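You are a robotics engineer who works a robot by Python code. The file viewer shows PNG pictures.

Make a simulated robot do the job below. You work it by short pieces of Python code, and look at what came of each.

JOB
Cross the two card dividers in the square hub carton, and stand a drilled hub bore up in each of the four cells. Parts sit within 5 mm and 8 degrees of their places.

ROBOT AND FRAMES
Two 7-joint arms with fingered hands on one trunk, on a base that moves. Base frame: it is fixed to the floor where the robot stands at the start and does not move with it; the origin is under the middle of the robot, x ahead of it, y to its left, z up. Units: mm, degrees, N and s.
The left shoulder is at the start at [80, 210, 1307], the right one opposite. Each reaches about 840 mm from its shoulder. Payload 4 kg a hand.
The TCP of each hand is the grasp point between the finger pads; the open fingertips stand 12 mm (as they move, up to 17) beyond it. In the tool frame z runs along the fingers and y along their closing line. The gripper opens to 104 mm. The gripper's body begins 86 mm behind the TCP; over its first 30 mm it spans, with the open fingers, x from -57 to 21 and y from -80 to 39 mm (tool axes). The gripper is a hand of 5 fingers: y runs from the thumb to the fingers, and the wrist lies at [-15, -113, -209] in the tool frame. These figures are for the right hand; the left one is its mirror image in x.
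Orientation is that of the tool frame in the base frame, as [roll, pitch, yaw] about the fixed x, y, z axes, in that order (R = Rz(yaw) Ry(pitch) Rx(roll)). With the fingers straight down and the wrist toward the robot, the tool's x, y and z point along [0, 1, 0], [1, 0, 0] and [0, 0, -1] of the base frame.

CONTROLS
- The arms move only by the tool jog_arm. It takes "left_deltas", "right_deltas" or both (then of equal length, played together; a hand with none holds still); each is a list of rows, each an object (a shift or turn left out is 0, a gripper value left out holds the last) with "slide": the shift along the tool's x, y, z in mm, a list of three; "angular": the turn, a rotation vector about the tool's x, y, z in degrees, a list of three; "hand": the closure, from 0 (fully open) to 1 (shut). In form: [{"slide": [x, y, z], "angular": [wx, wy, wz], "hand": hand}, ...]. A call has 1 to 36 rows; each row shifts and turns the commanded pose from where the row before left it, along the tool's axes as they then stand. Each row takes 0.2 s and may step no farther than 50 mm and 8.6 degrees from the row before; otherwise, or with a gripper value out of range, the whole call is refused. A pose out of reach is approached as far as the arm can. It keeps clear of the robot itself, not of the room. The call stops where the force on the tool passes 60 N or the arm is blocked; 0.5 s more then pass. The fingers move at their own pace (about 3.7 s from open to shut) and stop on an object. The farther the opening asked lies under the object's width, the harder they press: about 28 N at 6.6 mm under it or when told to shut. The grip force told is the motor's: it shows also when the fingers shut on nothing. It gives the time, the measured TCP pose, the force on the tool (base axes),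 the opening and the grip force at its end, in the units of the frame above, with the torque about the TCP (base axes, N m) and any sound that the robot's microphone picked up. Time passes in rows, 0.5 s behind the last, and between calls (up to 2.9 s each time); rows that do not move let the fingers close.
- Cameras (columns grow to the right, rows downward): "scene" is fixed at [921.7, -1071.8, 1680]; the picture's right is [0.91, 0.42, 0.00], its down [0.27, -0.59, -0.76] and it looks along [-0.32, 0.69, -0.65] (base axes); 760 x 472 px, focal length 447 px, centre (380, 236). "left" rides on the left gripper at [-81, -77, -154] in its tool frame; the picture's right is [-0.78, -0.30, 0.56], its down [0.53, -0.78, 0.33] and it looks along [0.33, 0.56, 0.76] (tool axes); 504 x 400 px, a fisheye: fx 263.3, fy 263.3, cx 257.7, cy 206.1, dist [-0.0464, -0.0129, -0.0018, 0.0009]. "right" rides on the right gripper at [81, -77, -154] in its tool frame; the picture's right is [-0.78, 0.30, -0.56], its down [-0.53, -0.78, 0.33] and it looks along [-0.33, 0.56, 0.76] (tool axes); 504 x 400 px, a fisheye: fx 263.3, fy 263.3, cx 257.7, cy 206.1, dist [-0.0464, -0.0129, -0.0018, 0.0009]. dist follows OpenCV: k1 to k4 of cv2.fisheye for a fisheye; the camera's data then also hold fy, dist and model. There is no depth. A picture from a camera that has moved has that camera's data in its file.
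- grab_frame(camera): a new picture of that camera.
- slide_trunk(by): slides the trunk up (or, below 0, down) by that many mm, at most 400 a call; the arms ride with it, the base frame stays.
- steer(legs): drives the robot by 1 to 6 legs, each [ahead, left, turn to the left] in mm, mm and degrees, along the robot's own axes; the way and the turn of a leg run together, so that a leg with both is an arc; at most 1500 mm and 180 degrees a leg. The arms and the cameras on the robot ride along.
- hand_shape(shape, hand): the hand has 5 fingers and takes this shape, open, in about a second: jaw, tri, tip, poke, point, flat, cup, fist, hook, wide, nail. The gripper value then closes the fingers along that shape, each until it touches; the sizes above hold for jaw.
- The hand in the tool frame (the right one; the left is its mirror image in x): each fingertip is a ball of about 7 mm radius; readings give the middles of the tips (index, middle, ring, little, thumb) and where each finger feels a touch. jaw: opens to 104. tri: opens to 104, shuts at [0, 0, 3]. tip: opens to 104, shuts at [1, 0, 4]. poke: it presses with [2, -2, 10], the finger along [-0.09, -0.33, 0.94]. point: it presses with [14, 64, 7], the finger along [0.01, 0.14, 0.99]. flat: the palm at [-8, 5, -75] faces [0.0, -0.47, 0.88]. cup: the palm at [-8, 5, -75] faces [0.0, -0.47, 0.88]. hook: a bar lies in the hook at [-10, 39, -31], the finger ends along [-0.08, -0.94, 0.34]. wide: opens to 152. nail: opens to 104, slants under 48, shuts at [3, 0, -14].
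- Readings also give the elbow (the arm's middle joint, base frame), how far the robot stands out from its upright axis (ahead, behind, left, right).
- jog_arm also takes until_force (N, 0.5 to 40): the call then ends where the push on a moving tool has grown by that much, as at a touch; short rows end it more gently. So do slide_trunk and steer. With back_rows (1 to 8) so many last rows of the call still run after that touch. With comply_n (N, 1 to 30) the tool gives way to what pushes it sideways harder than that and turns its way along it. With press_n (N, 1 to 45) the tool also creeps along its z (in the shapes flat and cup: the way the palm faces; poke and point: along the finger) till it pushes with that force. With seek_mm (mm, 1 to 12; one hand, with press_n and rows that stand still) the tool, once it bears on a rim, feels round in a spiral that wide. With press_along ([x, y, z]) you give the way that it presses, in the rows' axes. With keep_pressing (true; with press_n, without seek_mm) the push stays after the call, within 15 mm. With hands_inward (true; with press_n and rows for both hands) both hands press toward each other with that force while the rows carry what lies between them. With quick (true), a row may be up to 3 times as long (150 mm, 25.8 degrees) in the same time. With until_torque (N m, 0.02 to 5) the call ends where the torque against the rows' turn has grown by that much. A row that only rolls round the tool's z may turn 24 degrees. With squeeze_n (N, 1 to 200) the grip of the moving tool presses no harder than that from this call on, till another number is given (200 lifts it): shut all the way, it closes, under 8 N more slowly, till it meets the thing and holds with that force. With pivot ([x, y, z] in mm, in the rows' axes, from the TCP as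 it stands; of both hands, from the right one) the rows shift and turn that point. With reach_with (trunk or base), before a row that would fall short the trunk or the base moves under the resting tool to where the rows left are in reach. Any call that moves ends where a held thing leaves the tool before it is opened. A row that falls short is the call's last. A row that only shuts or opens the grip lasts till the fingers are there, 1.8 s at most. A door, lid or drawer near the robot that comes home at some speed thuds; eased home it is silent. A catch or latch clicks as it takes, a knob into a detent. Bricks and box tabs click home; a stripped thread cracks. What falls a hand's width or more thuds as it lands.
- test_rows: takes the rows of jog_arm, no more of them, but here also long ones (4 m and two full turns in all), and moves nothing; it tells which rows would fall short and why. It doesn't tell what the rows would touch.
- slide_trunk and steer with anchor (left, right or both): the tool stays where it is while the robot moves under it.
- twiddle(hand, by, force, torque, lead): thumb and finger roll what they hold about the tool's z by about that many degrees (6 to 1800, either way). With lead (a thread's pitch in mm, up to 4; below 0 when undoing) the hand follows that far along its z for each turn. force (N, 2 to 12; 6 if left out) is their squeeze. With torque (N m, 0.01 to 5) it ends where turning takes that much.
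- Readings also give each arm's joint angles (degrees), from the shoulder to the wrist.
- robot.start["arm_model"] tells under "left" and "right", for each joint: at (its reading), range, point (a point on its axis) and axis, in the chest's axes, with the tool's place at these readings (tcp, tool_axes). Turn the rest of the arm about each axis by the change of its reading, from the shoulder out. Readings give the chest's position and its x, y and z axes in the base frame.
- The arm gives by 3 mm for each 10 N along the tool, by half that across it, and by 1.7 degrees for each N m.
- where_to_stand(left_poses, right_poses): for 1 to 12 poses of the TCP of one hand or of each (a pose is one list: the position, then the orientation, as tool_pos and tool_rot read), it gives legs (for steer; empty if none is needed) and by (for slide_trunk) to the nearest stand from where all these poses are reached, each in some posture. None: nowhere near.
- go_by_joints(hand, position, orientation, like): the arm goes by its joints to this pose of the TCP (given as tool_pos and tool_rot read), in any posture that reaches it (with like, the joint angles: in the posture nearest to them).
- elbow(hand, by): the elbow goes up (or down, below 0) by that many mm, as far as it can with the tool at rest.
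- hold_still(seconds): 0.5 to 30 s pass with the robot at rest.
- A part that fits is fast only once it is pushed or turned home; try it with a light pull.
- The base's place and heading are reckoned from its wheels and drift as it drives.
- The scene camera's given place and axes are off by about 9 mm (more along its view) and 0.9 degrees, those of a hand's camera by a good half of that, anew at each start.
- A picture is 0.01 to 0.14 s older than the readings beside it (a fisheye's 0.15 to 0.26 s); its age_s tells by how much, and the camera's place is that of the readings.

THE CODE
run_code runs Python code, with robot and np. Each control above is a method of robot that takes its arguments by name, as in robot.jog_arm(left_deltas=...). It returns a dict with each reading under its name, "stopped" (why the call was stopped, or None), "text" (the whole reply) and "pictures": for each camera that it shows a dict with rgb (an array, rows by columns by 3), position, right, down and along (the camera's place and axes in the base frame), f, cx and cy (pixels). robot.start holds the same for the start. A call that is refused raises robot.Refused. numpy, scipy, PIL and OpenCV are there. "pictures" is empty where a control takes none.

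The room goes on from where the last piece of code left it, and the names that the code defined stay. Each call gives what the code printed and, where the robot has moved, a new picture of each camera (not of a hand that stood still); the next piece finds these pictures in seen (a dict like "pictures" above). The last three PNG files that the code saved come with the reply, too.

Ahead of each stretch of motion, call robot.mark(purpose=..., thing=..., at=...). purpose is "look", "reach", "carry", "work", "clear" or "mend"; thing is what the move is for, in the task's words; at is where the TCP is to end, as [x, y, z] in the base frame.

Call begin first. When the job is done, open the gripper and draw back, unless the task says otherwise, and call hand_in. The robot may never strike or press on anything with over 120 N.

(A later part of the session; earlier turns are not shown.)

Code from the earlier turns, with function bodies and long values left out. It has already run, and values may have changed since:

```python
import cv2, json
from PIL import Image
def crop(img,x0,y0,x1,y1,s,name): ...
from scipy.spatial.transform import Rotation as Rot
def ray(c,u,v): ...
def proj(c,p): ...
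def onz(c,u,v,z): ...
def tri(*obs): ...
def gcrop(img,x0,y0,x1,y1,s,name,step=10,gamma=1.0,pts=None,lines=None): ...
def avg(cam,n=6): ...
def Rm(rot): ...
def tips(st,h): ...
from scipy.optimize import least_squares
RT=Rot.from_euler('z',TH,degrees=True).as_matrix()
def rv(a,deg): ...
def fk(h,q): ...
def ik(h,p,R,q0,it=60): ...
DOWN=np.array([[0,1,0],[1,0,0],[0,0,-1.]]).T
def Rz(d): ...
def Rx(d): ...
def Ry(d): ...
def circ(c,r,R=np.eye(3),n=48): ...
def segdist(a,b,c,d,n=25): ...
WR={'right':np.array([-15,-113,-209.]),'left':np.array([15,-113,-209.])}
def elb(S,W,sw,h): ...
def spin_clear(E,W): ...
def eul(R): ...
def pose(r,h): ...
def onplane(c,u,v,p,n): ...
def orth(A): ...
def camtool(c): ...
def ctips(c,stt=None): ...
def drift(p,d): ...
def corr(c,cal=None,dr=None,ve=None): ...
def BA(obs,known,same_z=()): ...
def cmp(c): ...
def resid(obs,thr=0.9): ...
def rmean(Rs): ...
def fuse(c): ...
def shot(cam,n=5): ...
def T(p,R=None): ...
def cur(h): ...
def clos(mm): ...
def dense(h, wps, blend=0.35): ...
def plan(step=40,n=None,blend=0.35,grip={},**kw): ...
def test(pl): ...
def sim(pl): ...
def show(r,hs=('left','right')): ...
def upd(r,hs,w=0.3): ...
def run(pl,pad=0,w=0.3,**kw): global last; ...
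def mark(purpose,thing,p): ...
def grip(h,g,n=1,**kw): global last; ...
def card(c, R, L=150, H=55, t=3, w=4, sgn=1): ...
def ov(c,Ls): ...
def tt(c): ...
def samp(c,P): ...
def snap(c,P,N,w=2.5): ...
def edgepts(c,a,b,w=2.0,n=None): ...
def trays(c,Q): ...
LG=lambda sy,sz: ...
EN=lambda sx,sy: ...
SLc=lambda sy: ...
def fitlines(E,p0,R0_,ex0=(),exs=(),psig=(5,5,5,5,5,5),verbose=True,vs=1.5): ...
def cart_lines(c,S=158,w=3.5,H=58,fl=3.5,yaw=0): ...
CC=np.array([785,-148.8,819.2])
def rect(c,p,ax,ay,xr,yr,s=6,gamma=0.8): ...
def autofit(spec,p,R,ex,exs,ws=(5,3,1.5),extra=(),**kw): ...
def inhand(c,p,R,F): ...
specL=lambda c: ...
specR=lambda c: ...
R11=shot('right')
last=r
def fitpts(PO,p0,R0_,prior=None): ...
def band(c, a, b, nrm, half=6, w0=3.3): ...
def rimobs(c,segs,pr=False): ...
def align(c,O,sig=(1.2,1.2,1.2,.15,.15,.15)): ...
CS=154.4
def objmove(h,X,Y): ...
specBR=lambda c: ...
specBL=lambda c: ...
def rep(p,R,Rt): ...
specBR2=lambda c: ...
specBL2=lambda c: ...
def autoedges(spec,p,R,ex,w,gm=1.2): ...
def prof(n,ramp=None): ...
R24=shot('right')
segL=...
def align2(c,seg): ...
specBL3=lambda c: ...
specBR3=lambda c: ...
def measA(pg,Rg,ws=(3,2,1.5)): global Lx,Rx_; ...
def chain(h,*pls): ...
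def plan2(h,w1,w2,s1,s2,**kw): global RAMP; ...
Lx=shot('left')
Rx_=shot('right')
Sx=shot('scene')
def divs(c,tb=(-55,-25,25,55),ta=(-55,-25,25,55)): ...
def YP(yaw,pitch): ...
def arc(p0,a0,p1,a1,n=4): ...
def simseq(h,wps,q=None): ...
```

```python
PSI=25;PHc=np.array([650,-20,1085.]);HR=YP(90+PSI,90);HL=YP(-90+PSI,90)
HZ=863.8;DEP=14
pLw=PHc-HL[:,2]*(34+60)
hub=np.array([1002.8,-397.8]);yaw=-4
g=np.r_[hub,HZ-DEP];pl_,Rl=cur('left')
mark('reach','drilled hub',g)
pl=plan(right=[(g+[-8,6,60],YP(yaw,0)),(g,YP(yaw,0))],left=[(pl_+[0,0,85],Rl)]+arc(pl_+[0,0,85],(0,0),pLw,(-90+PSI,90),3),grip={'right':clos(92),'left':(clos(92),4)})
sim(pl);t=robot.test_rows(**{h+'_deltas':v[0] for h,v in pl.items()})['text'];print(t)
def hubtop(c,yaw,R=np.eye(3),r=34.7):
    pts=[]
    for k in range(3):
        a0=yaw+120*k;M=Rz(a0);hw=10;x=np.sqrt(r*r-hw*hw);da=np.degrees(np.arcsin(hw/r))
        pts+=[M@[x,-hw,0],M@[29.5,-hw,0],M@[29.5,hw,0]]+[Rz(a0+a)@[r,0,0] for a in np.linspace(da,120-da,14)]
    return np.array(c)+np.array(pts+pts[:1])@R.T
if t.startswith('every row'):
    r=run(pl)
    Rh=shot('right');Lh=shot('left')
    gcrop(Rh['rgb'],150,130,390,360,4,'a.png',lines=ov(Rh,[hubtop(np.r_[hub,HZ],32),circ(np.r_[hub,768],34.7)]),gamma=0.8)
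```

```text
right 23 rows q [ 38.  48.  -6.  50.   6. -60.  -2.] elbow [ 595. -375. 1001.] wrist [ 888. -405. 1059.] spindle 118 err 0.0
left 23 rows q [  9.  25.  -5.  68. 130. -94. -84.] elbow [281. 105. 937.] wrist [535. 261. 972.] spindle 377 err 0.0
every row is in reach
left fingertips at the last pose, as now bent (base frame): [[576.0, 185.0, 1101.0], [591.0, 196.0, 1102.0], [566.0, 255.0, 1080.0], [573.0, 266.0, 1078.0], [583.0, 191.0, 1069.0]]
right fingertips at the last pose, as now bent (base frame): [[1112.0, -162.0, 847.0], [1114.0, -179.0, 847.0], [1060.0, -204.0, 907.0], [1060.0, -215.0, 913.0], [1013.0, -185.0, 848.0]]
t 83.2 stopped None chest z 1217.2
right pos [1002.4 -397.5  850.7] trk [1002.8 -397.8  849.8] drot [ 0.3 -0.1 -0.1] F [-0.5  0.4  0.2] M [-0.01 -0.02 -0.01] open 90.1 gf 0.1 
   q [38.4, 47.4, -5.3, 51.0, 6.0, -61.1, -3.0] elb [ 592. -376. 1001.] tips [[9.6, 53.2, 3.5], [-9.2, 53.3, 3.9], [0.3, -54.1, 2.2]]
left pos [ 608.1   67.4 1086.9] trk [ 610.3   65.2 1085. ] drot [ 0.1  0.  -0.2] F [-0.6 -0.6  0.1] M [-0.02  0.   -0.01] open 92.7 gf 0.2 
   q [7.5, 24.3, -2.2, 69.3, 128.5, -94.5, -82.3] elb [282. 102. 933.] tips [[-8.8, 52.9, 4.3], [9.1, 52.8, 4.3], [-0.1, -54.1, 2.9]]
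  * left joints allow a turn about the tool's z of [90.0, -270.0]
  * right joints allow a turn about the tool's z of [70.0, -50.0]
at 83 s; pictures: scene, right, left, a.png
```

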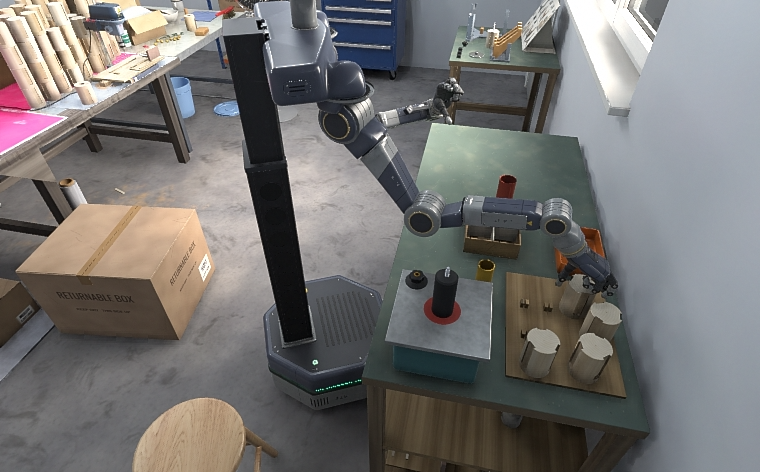

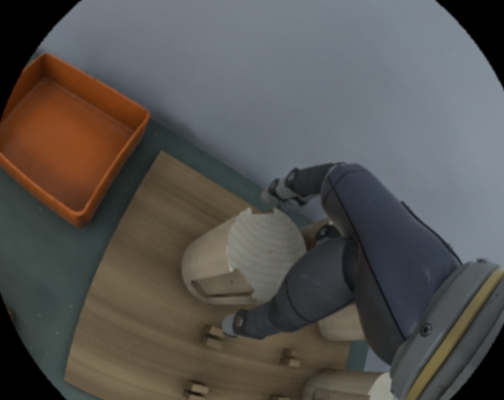

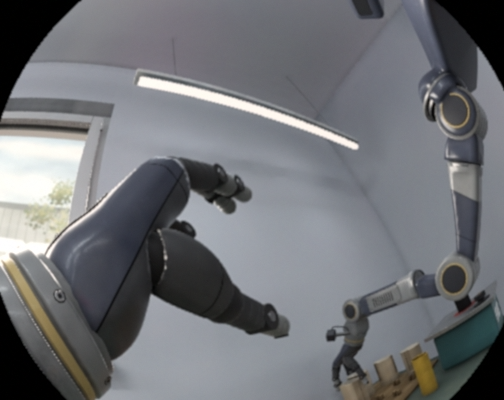

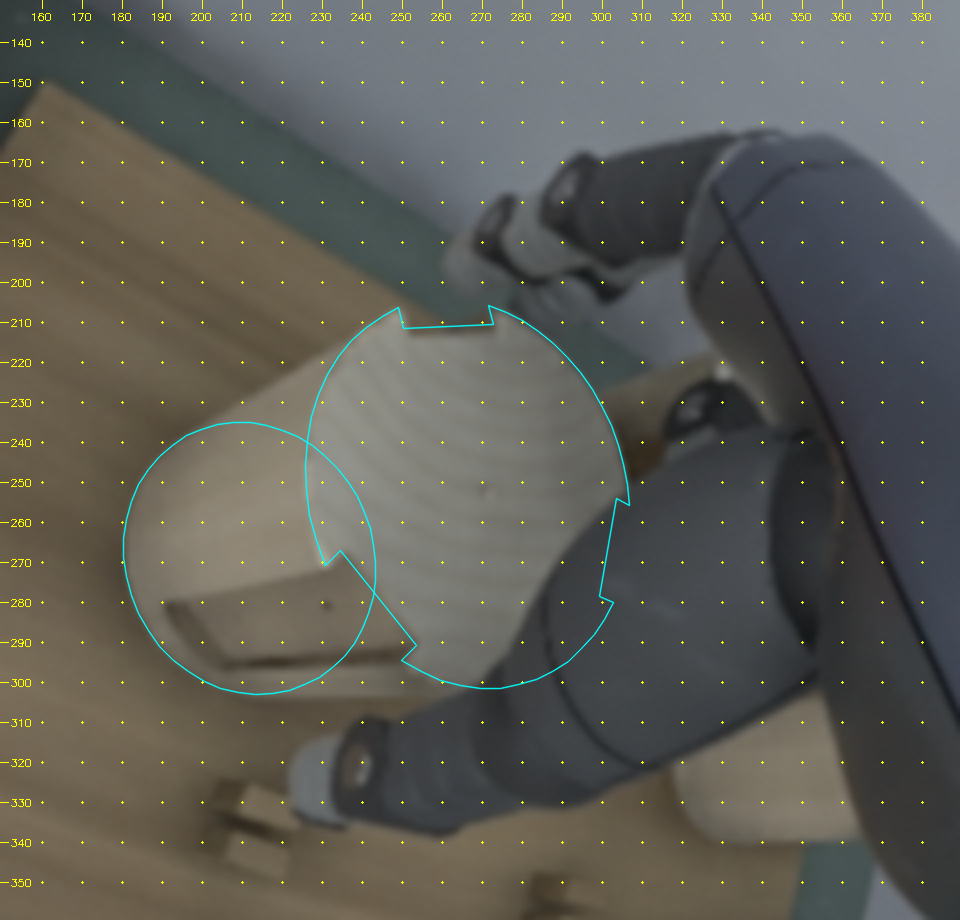

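```python
p,R=tt(Rh);print(R.T@(onz(corr(Rh),271,252.3,HZ)@RT-p))
r=grip('right',1.0,n=2,squeeze_n=13)
Rh1=shot('right');p,R=tt(Rh1)
gcrop(Rh1['rgb'],150,130,390,360,4,'a.png',lines=ov(Rh1,[hubtop(np.r_[hub,HZ],32),circ(np.r_[hub,768],34.7)]),gamma=0.8)
def carryplan(yaw,pitch=0,back=(0,0)):
    p,R=cur('right');a=p+[back[0],back[1],125]
    return plan(right=[(p+[0,0,30],R),(a,R)]+arc(a,(yaw,pitch),PHc-HR[:,2]*34,(90+PSI,90),5),step=46,blend=0.5)
pl=carryplan(yaw,back=(-15,15));sim(pl);test(pl)
for p,R in pl['right'][1]: print(p.round(0),(p+R@[0,0,81]).round(0),(p+R@WR['right']).round(0))
```

```text
[ -0.40802161   1.16667736 -12.79611476]
t 85.1 stopped None chest z 1217.2
right pos [1002.1 -397.4  850.8] trk [1002.7 -397.7  850.1] drot [0.1 0.  0.1] F [-0.7  0.2  0.2] M [0.02 0.05 0.  ] open 63.9 gf 13.2 
   q [38.4, 47.4, -5.3, 50.9, 6.0, -61.2, -3.0] elb [ 592. -376. 1001.] tips [[8.9, 39.5, 4.2], [-8.8, 39.7, 4.0], [0.3, -38.0, 4.0]]
  * left_mean force [0.04, 0.03, -0.15]
  * right_mean force [-0.25, -0.2, -0.08]
  * right_touch [[7.9, 34.8, 4.1], [-8.4, 35.1, 4.1], None, None, [0.2, -33.5, 2.9]]
  * right joints allow a turn about the tool's z of [70.0, -50.0]
right 26 rows q [ 18.  22.  -8.  72. 130. -94. -82.] elbow [ 481. -320.  931.] wrist [ 766. -234.  972.] spindle 113 err 0.0
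every row is in reach
right fingertips at the last pose, as now bent (base frame): [[650.0, 88.0, 1125.0], [664.0, 99.0, 1125.0], [716.0, 56.0, 1078.0], [728.0, 58.0, 1077.0], [658.0, 92.0, 1047.0]]
[1003. -398.  856.] [1003. -398.  775.] [ 889. -405. 1065.]
[1002. -398.  873.] [1003. -397.  792.] [ 889. -405. 1082.]
[ 999. -395.  900.] [ 999. -394.  819.] [ 886. -402. 1109.]
[ 993. -388.  938.] [ 993. -388.  857.] [ 879. -396. 1147.]
[ 983. -378.  969.] [ 985. -377.  888.] [ 863. -391. 1174.]
[ 968. -362.  982.] [ 976. -361.  901.] [ 837. -388. 1179.]
[ 951. -345.  988.] [ 965. -341.  908.] [ 808. -387. 1173.]
[ 934. -328.  993.] [ 954. -321.  915.] [ 782. -389. 1166.]
[ 917. -310.  999.] [ 942. -299.  923.] [ 760. -393. 1158.]
[ 900. -293. 1005.] [ 929. -276.  931.] [ 742. -397. 1149.]
[ 884. -276. 1011.] [ 915. -253.  940.] [ 728. -403. 1138.]
[ 867. -259. 1016.] [ 900. -228.  949.] [ 718. -408. 1127.]
[ 850. -241. 1022.] [ 884. -204.  958.] [ 712. -411. 1115.]
[ 833. -224. 1028.] [ 866. -179.  969.] [ 710. -413. 1103.]
[ 816. -207. 1033.] [ 846. -155.  979.] [ 711. -413. 1090.]
[ 799. -189. 1039.] [ 825. -131.  990.] [ 716. -409. 1077.]
[ 782. -172. 1045.] [ 803. -107. 1001.] [ 722. -402. 1063.]
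[ 766. -155. 1051.] [ 780.  -85. 1012.] [ 730. -390. 1049.]
[ 749. -137. 1056.] [ 756.  -63. 1024.] [ 738. -374. 1036.]
[ 732. -120. 1062.] [ 731.  -43. 1036.] [ 747. -354. 1022.]
[ 715. -103. 1068.] [ 706.  -25. 1048.] [ 754. -330. 1009.]
[ 698.  -85. 1074.] [ 680.   -7. 1060.] [ 760. -302.  996.]
[ 683.  -70. 1079.] [ 658.    6. 1071.] [ 764. -274.  985.]
[ 673.  -59. 1082.] [ 643.   16. 1079.] [ 766. -252.  978.]
[ 666.  -53. 1084.] [ 633.   21. 1083.] [ 766. -239.  973.]
[ 664.  -51. 1085.] [ 630.   23. 1085.] [ 766. -234.  972.]
at 85 s; pictures: scene, right, a.png
```

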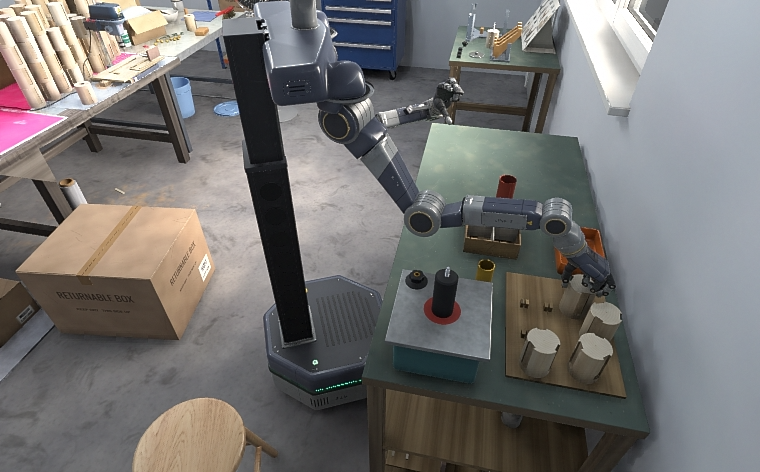

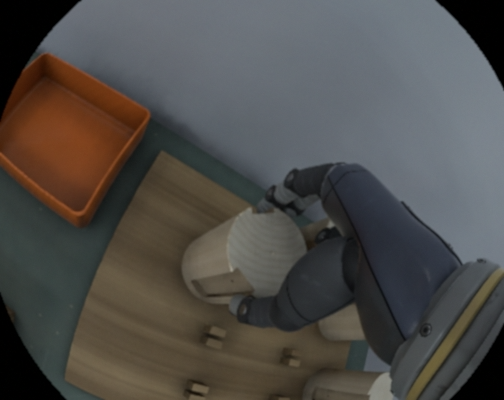

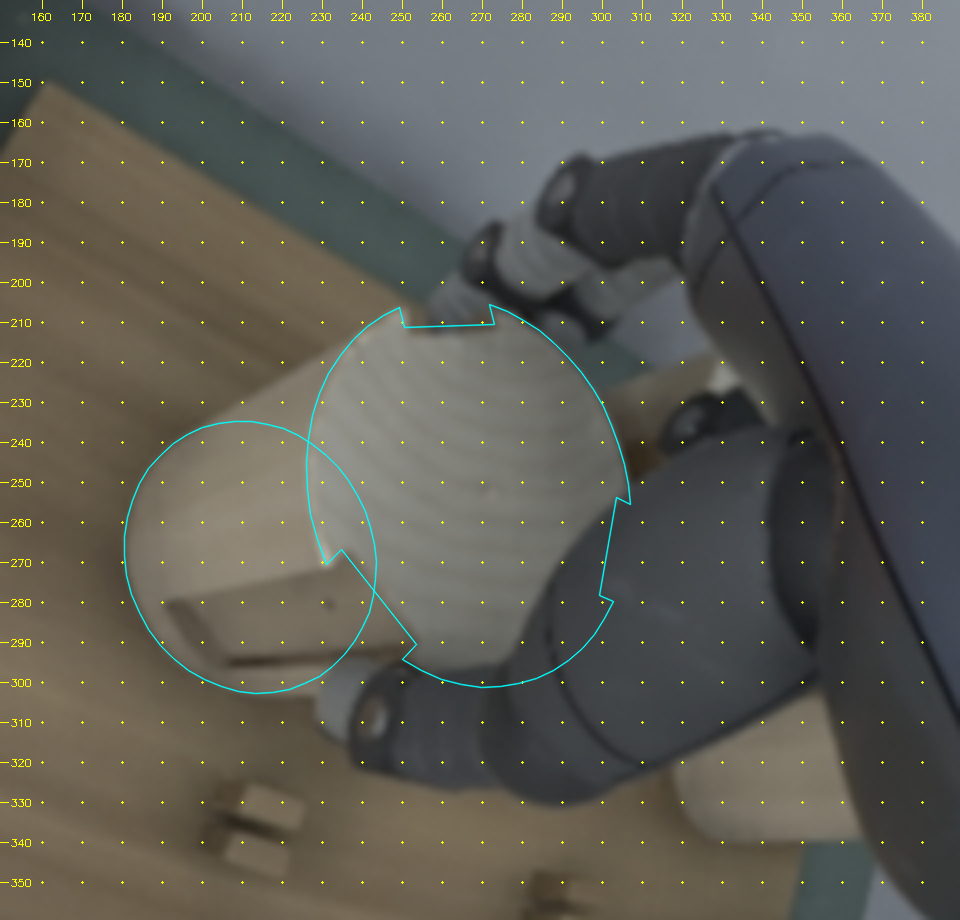

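```python
mark('carry','drilled hub',PHc-HR[:,2]*34)
r=run(pl,pad=2)
Rh=shot('right');Lh=shot('left')
def hubl(p,R,yaw):
    # hub frame: origin centre of slotted end, z toward bore end
    return [hubtop(p,yaw,R),circ(p+R[:,2]*95.5,34.7,R)]
p,R=tt(Rh);hl=hubl(p+R@[-0.4,1,-13],R,90+36)
gcrop(Rh['rgb'],150,130,390,360,4,'a.png',lines=ov(Rh,hl),gamma=0.8)
gcrop(Lh['rgb'],220,170,420,370,5,'b.png',lines=ov(Lh,hl),gamma=0.8)
```

```text
t 91.2 stopped None chest z 1217.4
right pos [ 664.4  -50.2 1084.1] trk [ 664.4  -50.8 1085. ] drot [0.  0.1 0.2] F [-0.3 -0.5 -2.2] M [-0.11 -0.03  0.  ] open 63.6 gf 12.9 
   q [18.1, 21.4, -7.4, 72.7, 130.4, -94.7, -81.7] elb [ 476. -320.  933.] tips [[8.9, 39.5, 4.2], [-8.8, 39.7, 4.0], [-0.9, -39.1, 2.9]]
  * left_mean force [0.01, -0.32, -0.2]
  * right_mean force [-0.17, 0.27, -1.39]
  * right_touch [[7.5, 34.0, 4.4], [-7.9, 34.5, 4.2], None, None, [0.4, -34.1, 2.7]]
  * right joints allow a turn about the tool's z of [270.0, -90.0]
at 91 s; pictures: scene, right, left, a.png, b.png
```

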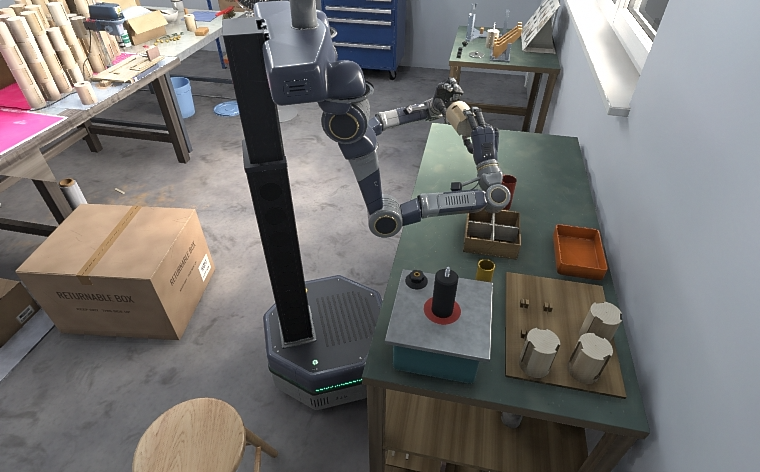

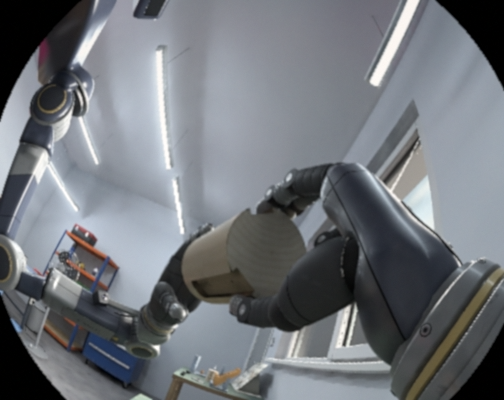

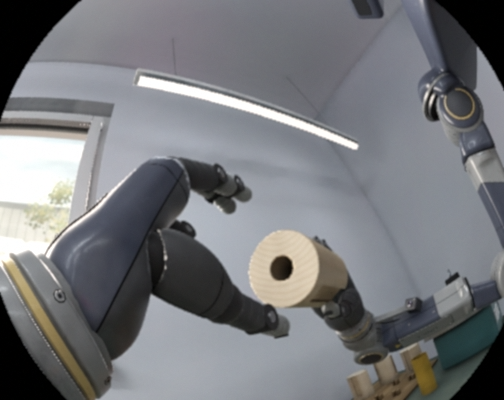

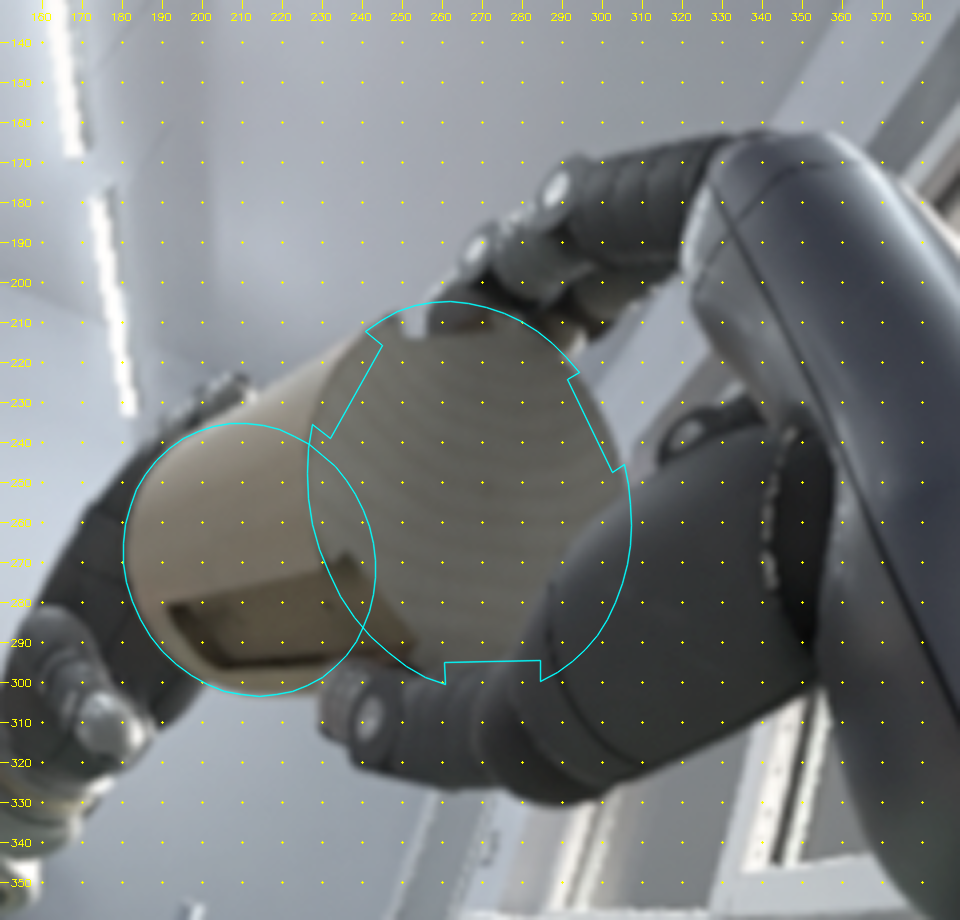

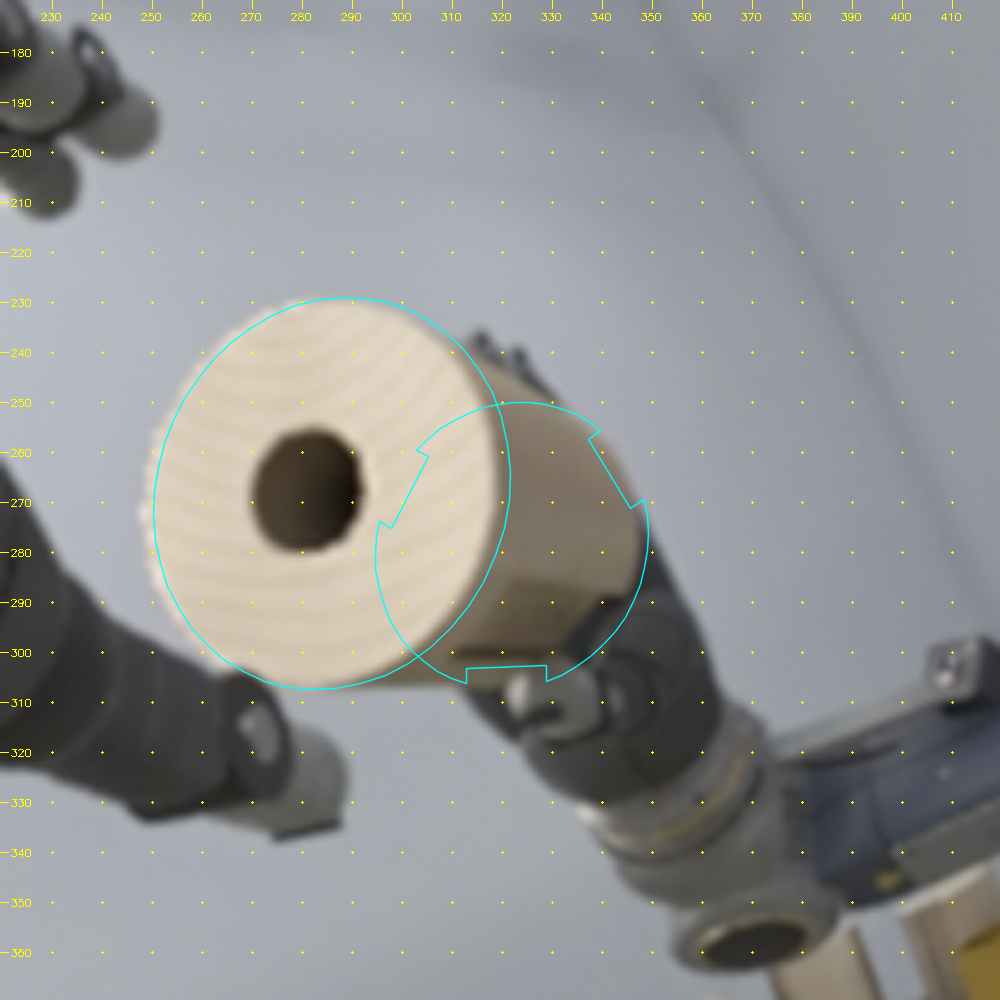

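```python
HRAD=34.6;HLEN=95.5
def cylpts(c,p,R,parts):
    # p: centre of the end nearest the holder, R[:,2]: axis away from it
    o=corr(c)['position']@RT;q=R.T@(o-p);ph=np.arctan2(q[1],q[0]);dl=np.arccos(min(1,HRAD/np.hypot(q[0],q[1])));P=[];Tn=[]
    for pt in parts:
        if pt[0]=='c':
            _,z,r,a0,a1=pt;a=ph+np.radians(np.arange(a0,a1+.1,6 if r>20 else 15))
            P.append(np.c_[r*np.cos(a),r*np.sin(a),0*a+z]);Tn.append(np.c_[-np.sin(a),np.cos(a),0*a])
        else:
            _,sg,z0,z1=pt;z=np.arange(z0,z1+.1,4.);a=ph+sg*dl
            P.append(np.c_[0*z+HRAD*np.cos(a),0*z+HRAD*np.sin(a),z]);Tn.append(np.tile([0,0,1.],(len(z),1)))
    return p+np.vstack(P)@R.T,np.vstack(Tn)@R.T
def cylfit(spec,p0,R0_,sig=(4,4,2,4,4),ws=(4,2.5,1.5),gm=1.5):
    x=np.zeros(5)
    def PR(x): return p0+R0_@x[:3],R0_@Rot.from_rotvec(np.radians([x[3],x[4],0])).as_matrix()
    for w in ws:
        D=[]
        for c,parts in spec:
            cc=corr(c);P,Tn=cylpts(c,*PR(x),parts);U=proj(cc,P@RT.T);V=proj(cc,(P+Tn*.5)@RT.T)-U;V/=np.linalg.norm(V,axis=1)[:,None];N=np.c_[-V[:,1],V[:,0]]
            Q,g,ok=snap(c,U,N,w);D.append((c,cc,parts,Q,N,ok&(g>gm)))
        def f(x):
            return np.concatenate([(((proj(cc,cylpts(c,*PR(x),parts)[0]@RT.T)-Q)*N).sum(1)/0.5)[ok] for c,cc,parts,Q,N,ok in D]+[x/np.array(sig)])
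        s=least_squares(f,x,loss='cauchy');x=s.x
    print('cyl',x.round(2).tolist(),'sd',np.sqrt(np.diag(np.linalg.inv(s.jac.T@s.jac))).round(2).tolist(),'n',[int(d[5].sum()) for d in D],'med',round(float(np.median(np.abs(s.fun)))*.5,2))
    return (*PR(x),[d[3][d[5]] for d in D])
def cyl_l(p,R): return [circ(p,HRAD,R),circ(p+R[:,2]*HLEN,HRAD,R),circ(p,11,R)]
def meetL():
    global hp,hR
    p,R=tt(Rh);hp,hR,Q=cylfit([(Rh,[('c',0,HRAD,10,75),('c',HLEN,HRAD,-65,65),('s',1,10,85),('s',-1,50,85)])],p+R@[0,0.5,-13],R,sig=(3,3,1.5,3,3))
    print('in right',(R.T@(hp-p)).round(1))
    gcrop(Rh['rgb'],150,170,350,340,4,'a.png',lines=ov(Rh,cyl_l(hp,hR)[:2]),gamma=0.8,pts=Q[0])
    hp,hR,Q=cylfit([(Lh,[('c',0,HRAD,-180,180),('c',0,11,-180,180)])],hp+hR[:,2]*HLEN,hR@np.diag([-1,1,-1.]),sig=(4,4,2,1,1))
    p,R=tt(Lh);print('bore end in left',(R.T@(hp-p)).round(1),np.degrees(Rot.from_matrix(R.T@hR).as_rotvec()).round(1))
    gcrop(Lh['rgb'],220,200,380,340,5,'b.png',lines=ov(Lh,cyl_l(hp,hR)),gamma=0.8,pts=Q[0])
    pc_,Rc_=cur('left');return pc_+Rc_@R.T@(hp+hR[:,2]*13-p),Rc_@R.T@hR
gL,RL=meetL()
```

```text
cyl [0.81, -1.05, -2.56, -1.06, -0.74] sd [0.35, 0.61, 1.12, 0.31, 0.14] n [59] med 0.15
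in right [  0.8  -0.6 -15.6]
cyl [2.92, 1.42, -1.06, -1.82, 1.52] sd [0.35, 0.36, 0.88, 0.7, 0.71] n [84] med 0.17
bore end in left [ 3.8 -0.8 49.5] [-1.   1.1 -0.1]
at 91 s; pictures: a.png, b.png
```

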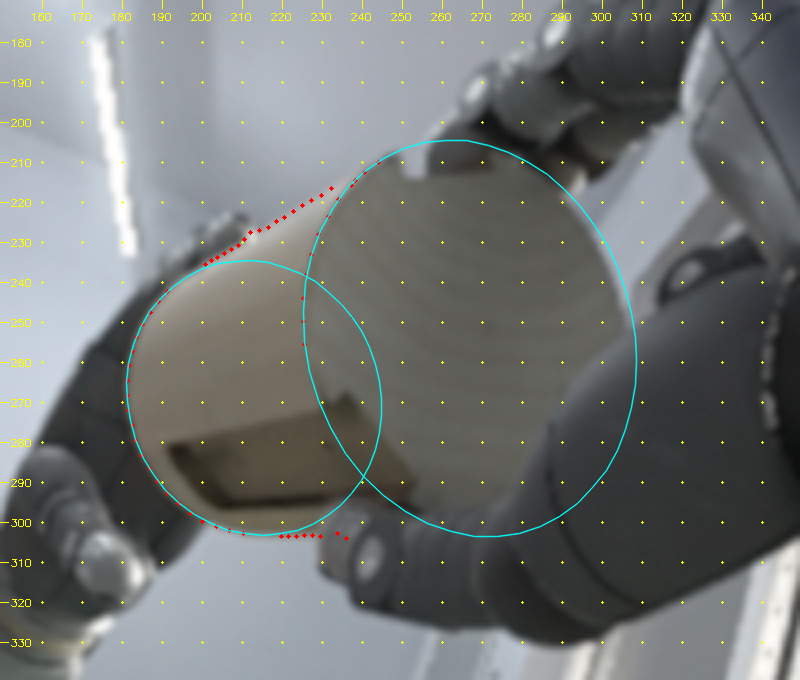

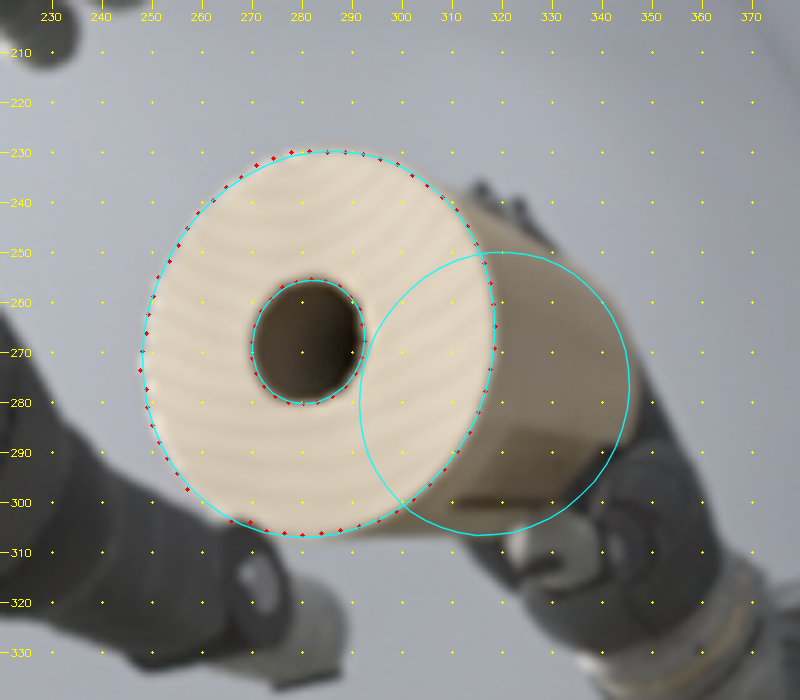

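```python
def meetL():
    global hp,hR
    p,R=tt(Rh);hp,hR,Q=cylfit([(Rh,[('c',0,HRAD,10,75),('c',HLEN,HRAD,-65,65),('s',1,10,85),('s',-1,50,85)])],p+R@[0,0.5,-14],R,sig=(3,3,0.5,3,3))
    print('in right',(R.T@(hp-p)).round(1))
    hp,hR,Q=cylfit([(Lh,[('c',0,HRAD,-180,180),('c',0,11,-180,180),('c',HLEN,HRAD,-25,25)])],hp+hR[:,2]*HLEN,hR@np.diag([-1,1,-1.]),sig=(4,4,2,.3,.3),ws=(5,3,1.5))
    p,R=tt(Lh);print('bore end in left',(R.T@(hp-p)).round(1),np.degrees(Rot.from_matrix(R.T@hR).as_rotvec()).round(1))
    gcrop(Lh['rgb'],220,200,380,340,5,'b.png',lines=ov(Lh,cyl_l(hp,hR)),gamma=0.8,pts=Q[0])
    pc_,Rc_=cur('left');return pc_+Rc_@R.T@(hp+hR[:,2]*13-p),Rc_@R.T@hR
gL,RL=meetL()
def take():
    global Lh,Rh
    mark('reach','drilled hub',gL)
    r=run(plan(left=[(gL-RL[:,2]*32,RL),(gL,RL)],step=18,grip={'left':clos(84)}))
    assert not r['stopped'] and 'left_touch' not in r
    r=grip('left',1.0,n=2,squeeze_n=13)
    assert sum(t is not None for t in r.get('left_touch',[]))>=3
    mark('clear','drilled hub',cur('right')[0])
    r=grip('right',clos(90))
    Lh=shot('left');Rh=shot('right')
take()
SPL=[('c',0,HRAD,-150,25),('c',0,11,-180,180),('c',HLEN,HRAD,-70,70),('s',-1,10,85),('s',1,50,85)]
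p,R=tt(Lh);hp,hR,Q=cylfit([(Lh,SPL)],p+R@[0,0,-13],R);H_in=inhand(Lh,hp,hR,np.eye(3))
gcrop(Lh['rgb'],180,180,370,340,5,'a.png',lines=ov(Lh,cyl_l(hp,hR)),gamma=0.8,pts=Q[0])
```

```text
cyl [0.47, -0.5, -0.4, -0.83, -0.66] sd [0.3, 0.53, 0.92, 0.29, 0.13] n [60] med 0.15
in right [  0.5  -0.  -14.4]
cyl [2.17, 0.71, -1.3, -1.38, 0.12] sd [0.21, 0.2, 0.49, 0.38, 0.28] n [93] med 0.2
bore end in left [ 3.3 -1.3 48.1] [-0.7 -0.2 -0.1]
t 92.9 stopped None chest z 1217.4
left pos [ 637.    12.7 1084. ] trk [ 638.3   11.8 1084.4] drot [ 0.1 -0.1 -0.1] F [ 0.2  0.4 -0.9] M [0.   0.01 0.  ] open 85.0 gf 0.2 
   q [-0.6, 23.9, -3.7, 68.8, 129.2, -87.6, -88.8] elb [287.  89. 934.] tips [[-9.0, 48.8, 3.8], [9.8, 48.8, 3.9], [-0.3, -50.5, 3.0]]
  * right_touch [[8.0, 35.1, 3.7], [-8.1, 35.7, 4.3], None, None, [0.0, -34.0, 2.9]]
  * left joints allow a turn about the tool's z of [90.0, -240.0]
t 95.0 stopped None chest z 1217.4
left pos [ 637.1   12.5 1084.2] trk [ 637.9   12.1 1084.3] drot [-0.1 -0.1 -0.1] F [ 0.5 -0.5  0.1] M [-0.03 -0.03  0.  ] open 62.5 gf 13.2 
   q [-0.7, 24.0, -3.7, 68.8, 129.3, -87.5, -88.8] elb [287.  89. 934.] tips [[-8.6, 37.7, 4.6], [8.6, 38.2, 3.9], [-0.5, -40.9, 3.1]]
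  * left_mean force [0.04, -0.32, 0.36]
  * left_touch [[-8.3, 33.0, 3.7], [8.2, 32.7, 3.6], None, None, [0.2, -35.4, 3.4]]
  * right_mean force [-0.13, -0.05, -1.92]
  * right_touch [[7.2, 35.0, 4.1], [-8.5, 35.7, 4.0], None, None, [0.0, -33.9, 2.7]]
  * left joints allow a turn about the tool's z of [90.0, -240.0]
t 96.5 stopped None chest z 1217.4
right pos [ 664.5  -50.4 1084.4] trk [ 664.4  -50.6 1084.7] drot [-0. -0. -0.] F [-0.8 -0.1  0. ] M [ 0.01 -0.   -0.02] open 91.3 gf 0.1 
   q [18.1, 21.3, -7.4, 72.7, 130.4, -94.6, -81.7] elb [ 476. -321.  933.] tips [[9.2, 51.8, 4.3], [-8.1, 52.0, 3.3], [0.0, -52.3, 2.7]]
  * left_mean force [-0.02, -0.15, 0.03]
  * left_touch [[-7.8, 33.5, 4.4], [7.7, 32.6, 4.1], None, None, [-0.1, -36.3, 3.5]]
  * right_mean force [-0.26, 0.14, -0.82]
  * right joints allow a turn about the tool's z of [270.0, -90.0]
cyl [0.03, -2.2, -1.23, 0.6, -0.2] sd [0.21, 0.29, 0.45, 0.21, 0.17] n [99] med 0.36
in hand [  0.03  -2.2  -14.23] [ 0.6 -0.2 -0. ]
at 97 s; pictures: scene, right, left, b.png, a.png
```

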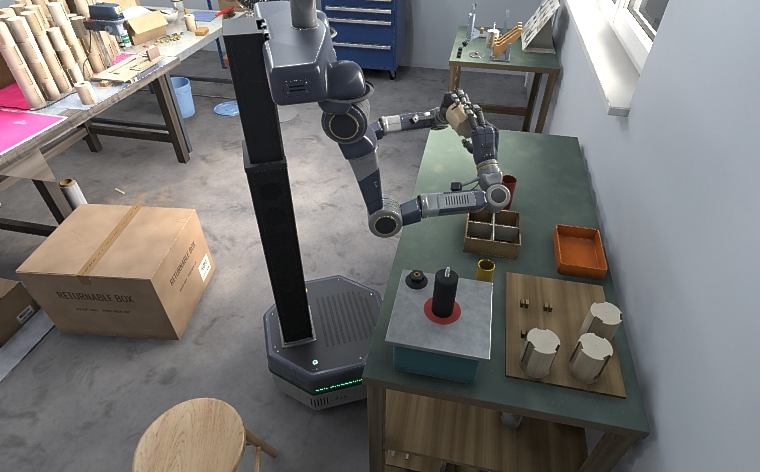

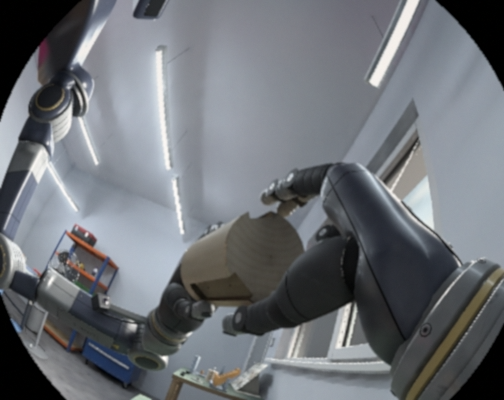

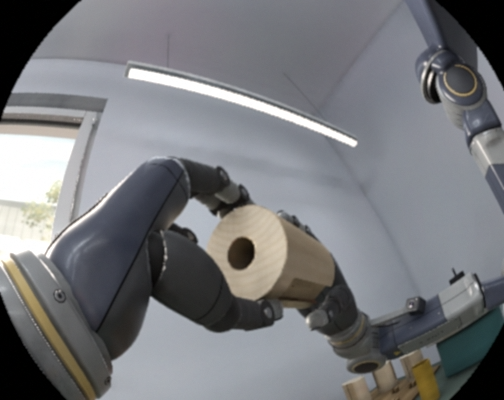

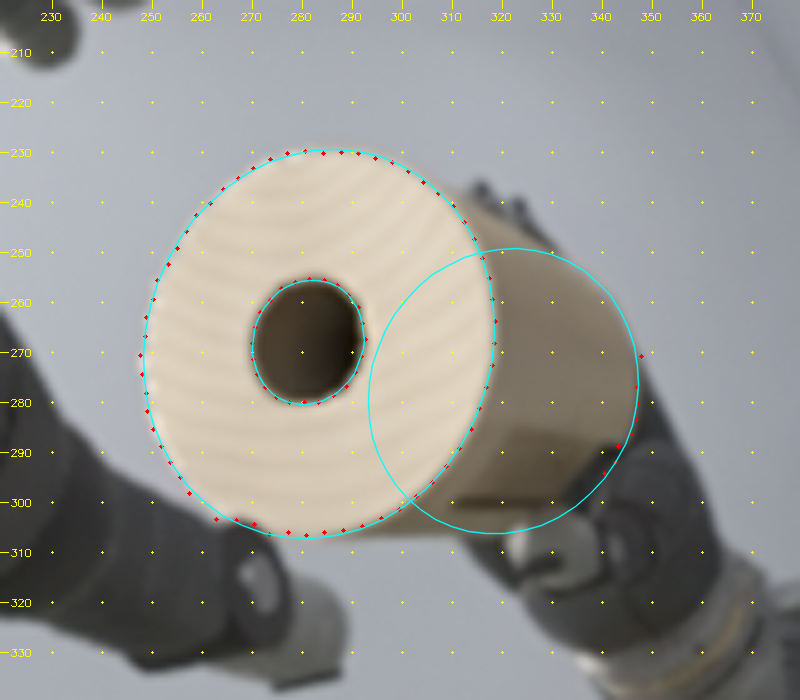

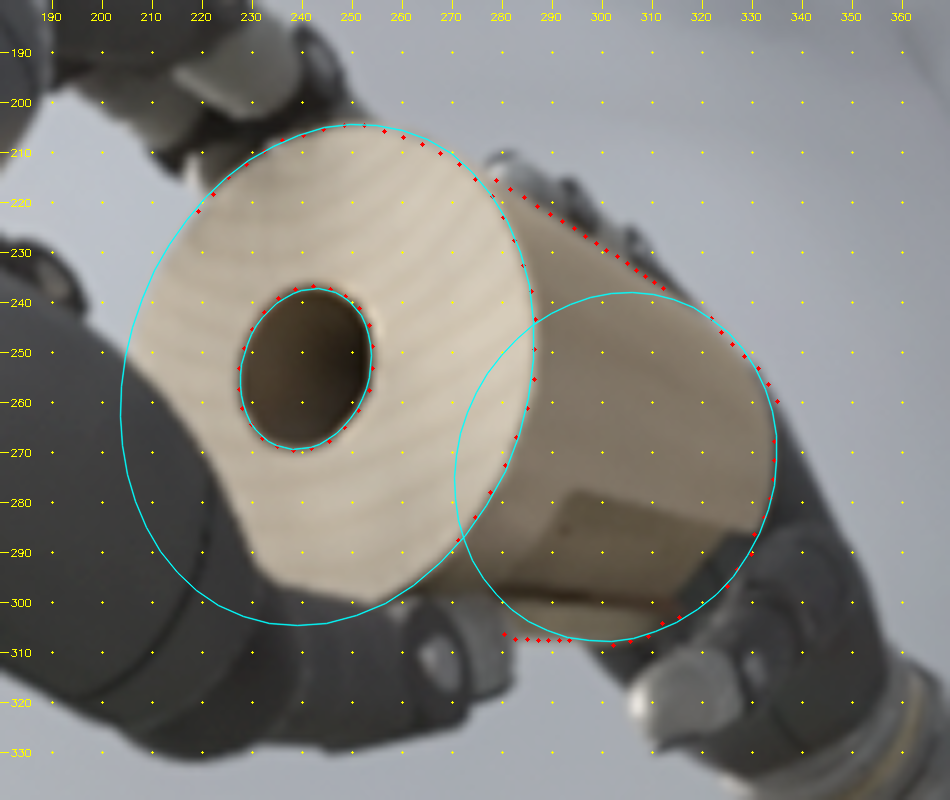

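```python
def findhubs():
    S=shot('scene');s=2.;xs=np.arange(830,1110,1/s);ys=np.arange(-650,-290,1/s)
    P=np.stack(np.broadcast_arrays(xs[None],ys[:,None],HZ),-1);uv=proj(corr(S),P.reshape(-1,3)@RT.T).reshape(len(ys),len(xs),2)
    I=samp(S,uv);m=(I.min(2)>122)&(I[...,0]>I[...,2]);n,lab,stt,cen=cv2.connectedComponentsWithStats(m.astype(np.uint8));out=[]
    for i in range(1,n):
        if stt[i,4]/s/s>1500:
            Q=P[lab==i][:,:2];c=Q.mean(0);z=((Q-c)@[1,1j]);a=(np.degrees(np.angle(-(z**3).sum()))/3)
            out.append((c.round(1),round(a),round(stt[i,4]/s/s)));print(out[-1])
    return out
findhubs()
CELL={'FR':CC+[39.2,-39,0],'FL':CC+[38.9,38.1,0],'NL':CC+[-38.3,38.4,0],'NR':CC+[-38,-38.9,0]}
def body(h,p,R,hub=False):
    m=1 if h=='right' else -1
    S=[([0,55,0],14),([0,-55,0],12),([0,58,-38],20),([-15,35,-80],40),([-35,10,-45],22),([0,-55,-45],18),([-12,-20,-110],48),([-15,-65,-150],45),([-15,-113,-209],52),([81,-77,-154],26)]
    if hub:S+=[([0,0,15],42),([0,0,55],44)]
    return np.array([p+R@(np.array(a)*[m,1,1]) for a,r_ in S]),np.array([r_ for a,r_ in S])
def gaps(pl,hl=True):
    o=[]
    for (p,R),(p2,R2_) in zip(pl['left'][1],pl['right'][1]):
        A,ra=body('left',p,R,hl);B,rb=body('right',p2,R2_,not hl);o.append(int((np.linalg.norm(A[:,None]-B[None],axis=2)-ra[:,None]-rb[None]).min()))
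    print('gaps',o)
def partplan(cell,yl,nxt,yr,clear=8):
    pr,Rr=cur('right');pl_,Rl=cur('left');Rt=YP(yl,0)@H_in[1].T
    tl_=CELL[cell]+[0,0,HLEN+clear]-Rt@H_in[0];a=pl_-Rl[:,2]*15;b=pr-Rr[:,2]*60
    top=np.r_[tl_[:2]+[-6,4],980]
    return plan(left=[(a,Rl)]+arc(a,(-90+PSI,90),top,(yl,0),3)+[(tl_,Rt)],right=[(b,Rr)]+arc(b,(90+PSI,90),np.array(nxt)+[-25,15,55],(yr,0),5)+[(nxt,YP(yr,0))],step=46,blend=0.5),tl_
pl,tl_=partplan('FR',-25,[1044,-480,HZ+35],-46);sim(pl);gaps(pl);test(pl)
```

```text
(array([ 895.4, -591.8]), -26, 3407)
(array([1005. , -583.4]), -53, 3421)
(array([1043.5, -480.3]), -9, 3408)
left 30 rows q [-37.  66. -30.  32.  27. -56.  -0.] elbow [ 460.    6. 1079.] wrist [ 728. -127. 1117.] spindle 396 err 0.0
right 30 rows q [ 34.  68.   4.  23. -28. -62.  44.] elbow [ 658. -364. 1085.] wrist [ 954. -409. 1108.] spindle 75 err 0.0
gaps [1, 14, 31, 43, 51, 57, 64, 71, 79, 89, 99, 110, 123, 136, 145, 150, 136, 116, 99, 86, 79, 80, 85, 97, 120, 148, 165, 170, 172, 173]
every row is in reach
left fingertips at the last pose, as now bent (base frame): [[882.0, -27.0, 906.0], [886.0, -10.0, 906.0], [847.0, 15.0, 975.0], [850.0, 27.0, 980.0], [808.0, -1.0, 906.0]]
right fingertips at the last pose, as now bent (base frame): [[1169.0, -272.0, 896.0], [1159.0, -287.0, 896.0], [1101.0, -267.0, 956.0], [1093.0, -276.0, 963.0], [1077.0, -221.0, 897.0]]
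at 97 s; pictures: scene
```

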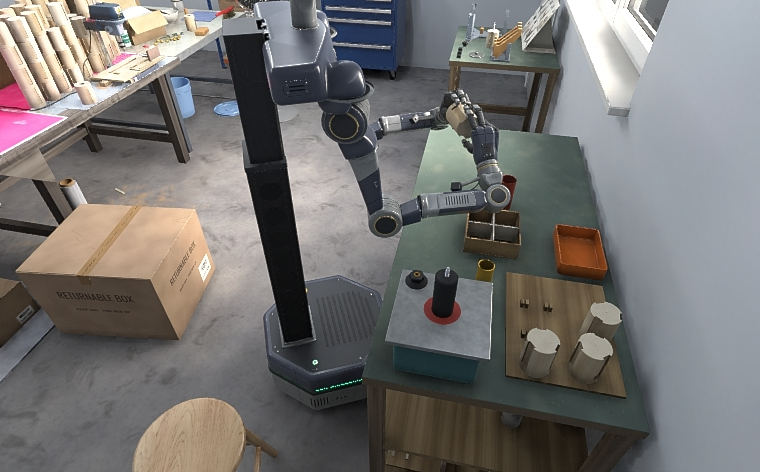

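```python
t=robot.test_rows(left_deltas=pl['left'][0]+[{'slide':[0,0,65]}],right_deltas=pl['right'][0]+[{'slide':[0,0,52]}])['text'];print(t[:400])
def celllines(): return cart_lines(CC,CS+3,3)[:2]+[np.linspace(CC+[-75,-.4,0],CC+[75,-1,0],12),np.linspace(CC+[1.6,-75,0],CC+[.4,75,0],12)]
SPL=[('c',0,34.3,-150,25),('c',0,11.25,-180,180),('c',HLEN,HRAD,-70,70),('s',-1,10,85),('s',1,50,85)]
if t.startswith('every row'):
    mark('carry','drilled hub',tl_-[0,0,61])
    r=run(pl,pad=1)
    Lh=shot('left');Rh=shot('right')
    p,R=tt(Lh)
    gcrop(Lh['rgb'],150,150,420,400,4,'a.png',lines=ov(Lh,cyl_l(p+R@H_in[0],R@H_in[1])+celllines()),gamma=0.7)
    gcrop(Rh['rgb'],150,150,390,380,4,'b.png',lines=ov(Rh,[hubtop([1043.8,-480.2,HZ],-9)]),gamma=0.8)
```

```text
every row is in reach
left fingertips at the last pose, as now bent (base frame): [[883.0, -27.0, 841.0], [887.0, -9.0, 841.0], [848.0, 15.0, 910.0], [851.0, 27.0, 915.0], [809.0, -1.0, 841.0]]
right fingertips at the last pose, as now bent (base frame): [[1169.0, -272.0, 844.0], [1159.0, -287.0, 844.0], [1101.0, -267.0, 904.0], [1094.0, -276.0, 911.0], [1077.0, -221.0, 845.0]]
t 103.8 stopped None chest z 1217.8
left pos [ 828.7 -187.9  909. ] trk [ 826.3 -188.8  908.5] drot [ 0.   0.1 -0.3] F [-0.1  0.7  0.2] M [ 0.04 -0.04 -0.03] open 62.7 gf 12.8 
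   q [-36.7, 65.4, -29.6, 32.9, 26.8, -56.9, -0.5] elb [ 460.    5. 1079.] tips [[-9.0, 38.0, 3.9], [8.5, 37.0, 4.1], [-0.5, -40.9, 3.1]]
right pos [1044.7 -481.3  899. ] trk [1044.  -480.   898.8] drot [ 0.1 -0.1  0. ] F [ 0.9  0.3 -0.4] M [0.04 0.   0.  ] open 91.3 gf 0.0 
   q [34.4, 66.2, 4.1, 26.4, -27.7, -63.3, 42.5] elb [ 657. -363. 1079.] tips [[9.2, 51.8, 4.3], [-8.1, 52.0, 3.3], [0.0, -52.3, 2.7]]
  * left_touch [[-8.0, 32.6, 3.7], [8.4, 33.3, 3.7], None, None, [-0.1, -35.5, 2.3]]
  * left joints allow a turn about the tool's z of [30.0, -50.0]
  * right joints allow a turn about the tool's z of [10.0, -60.0]
at 104 s; pictures: scene, right, left, a.png, b.png
```

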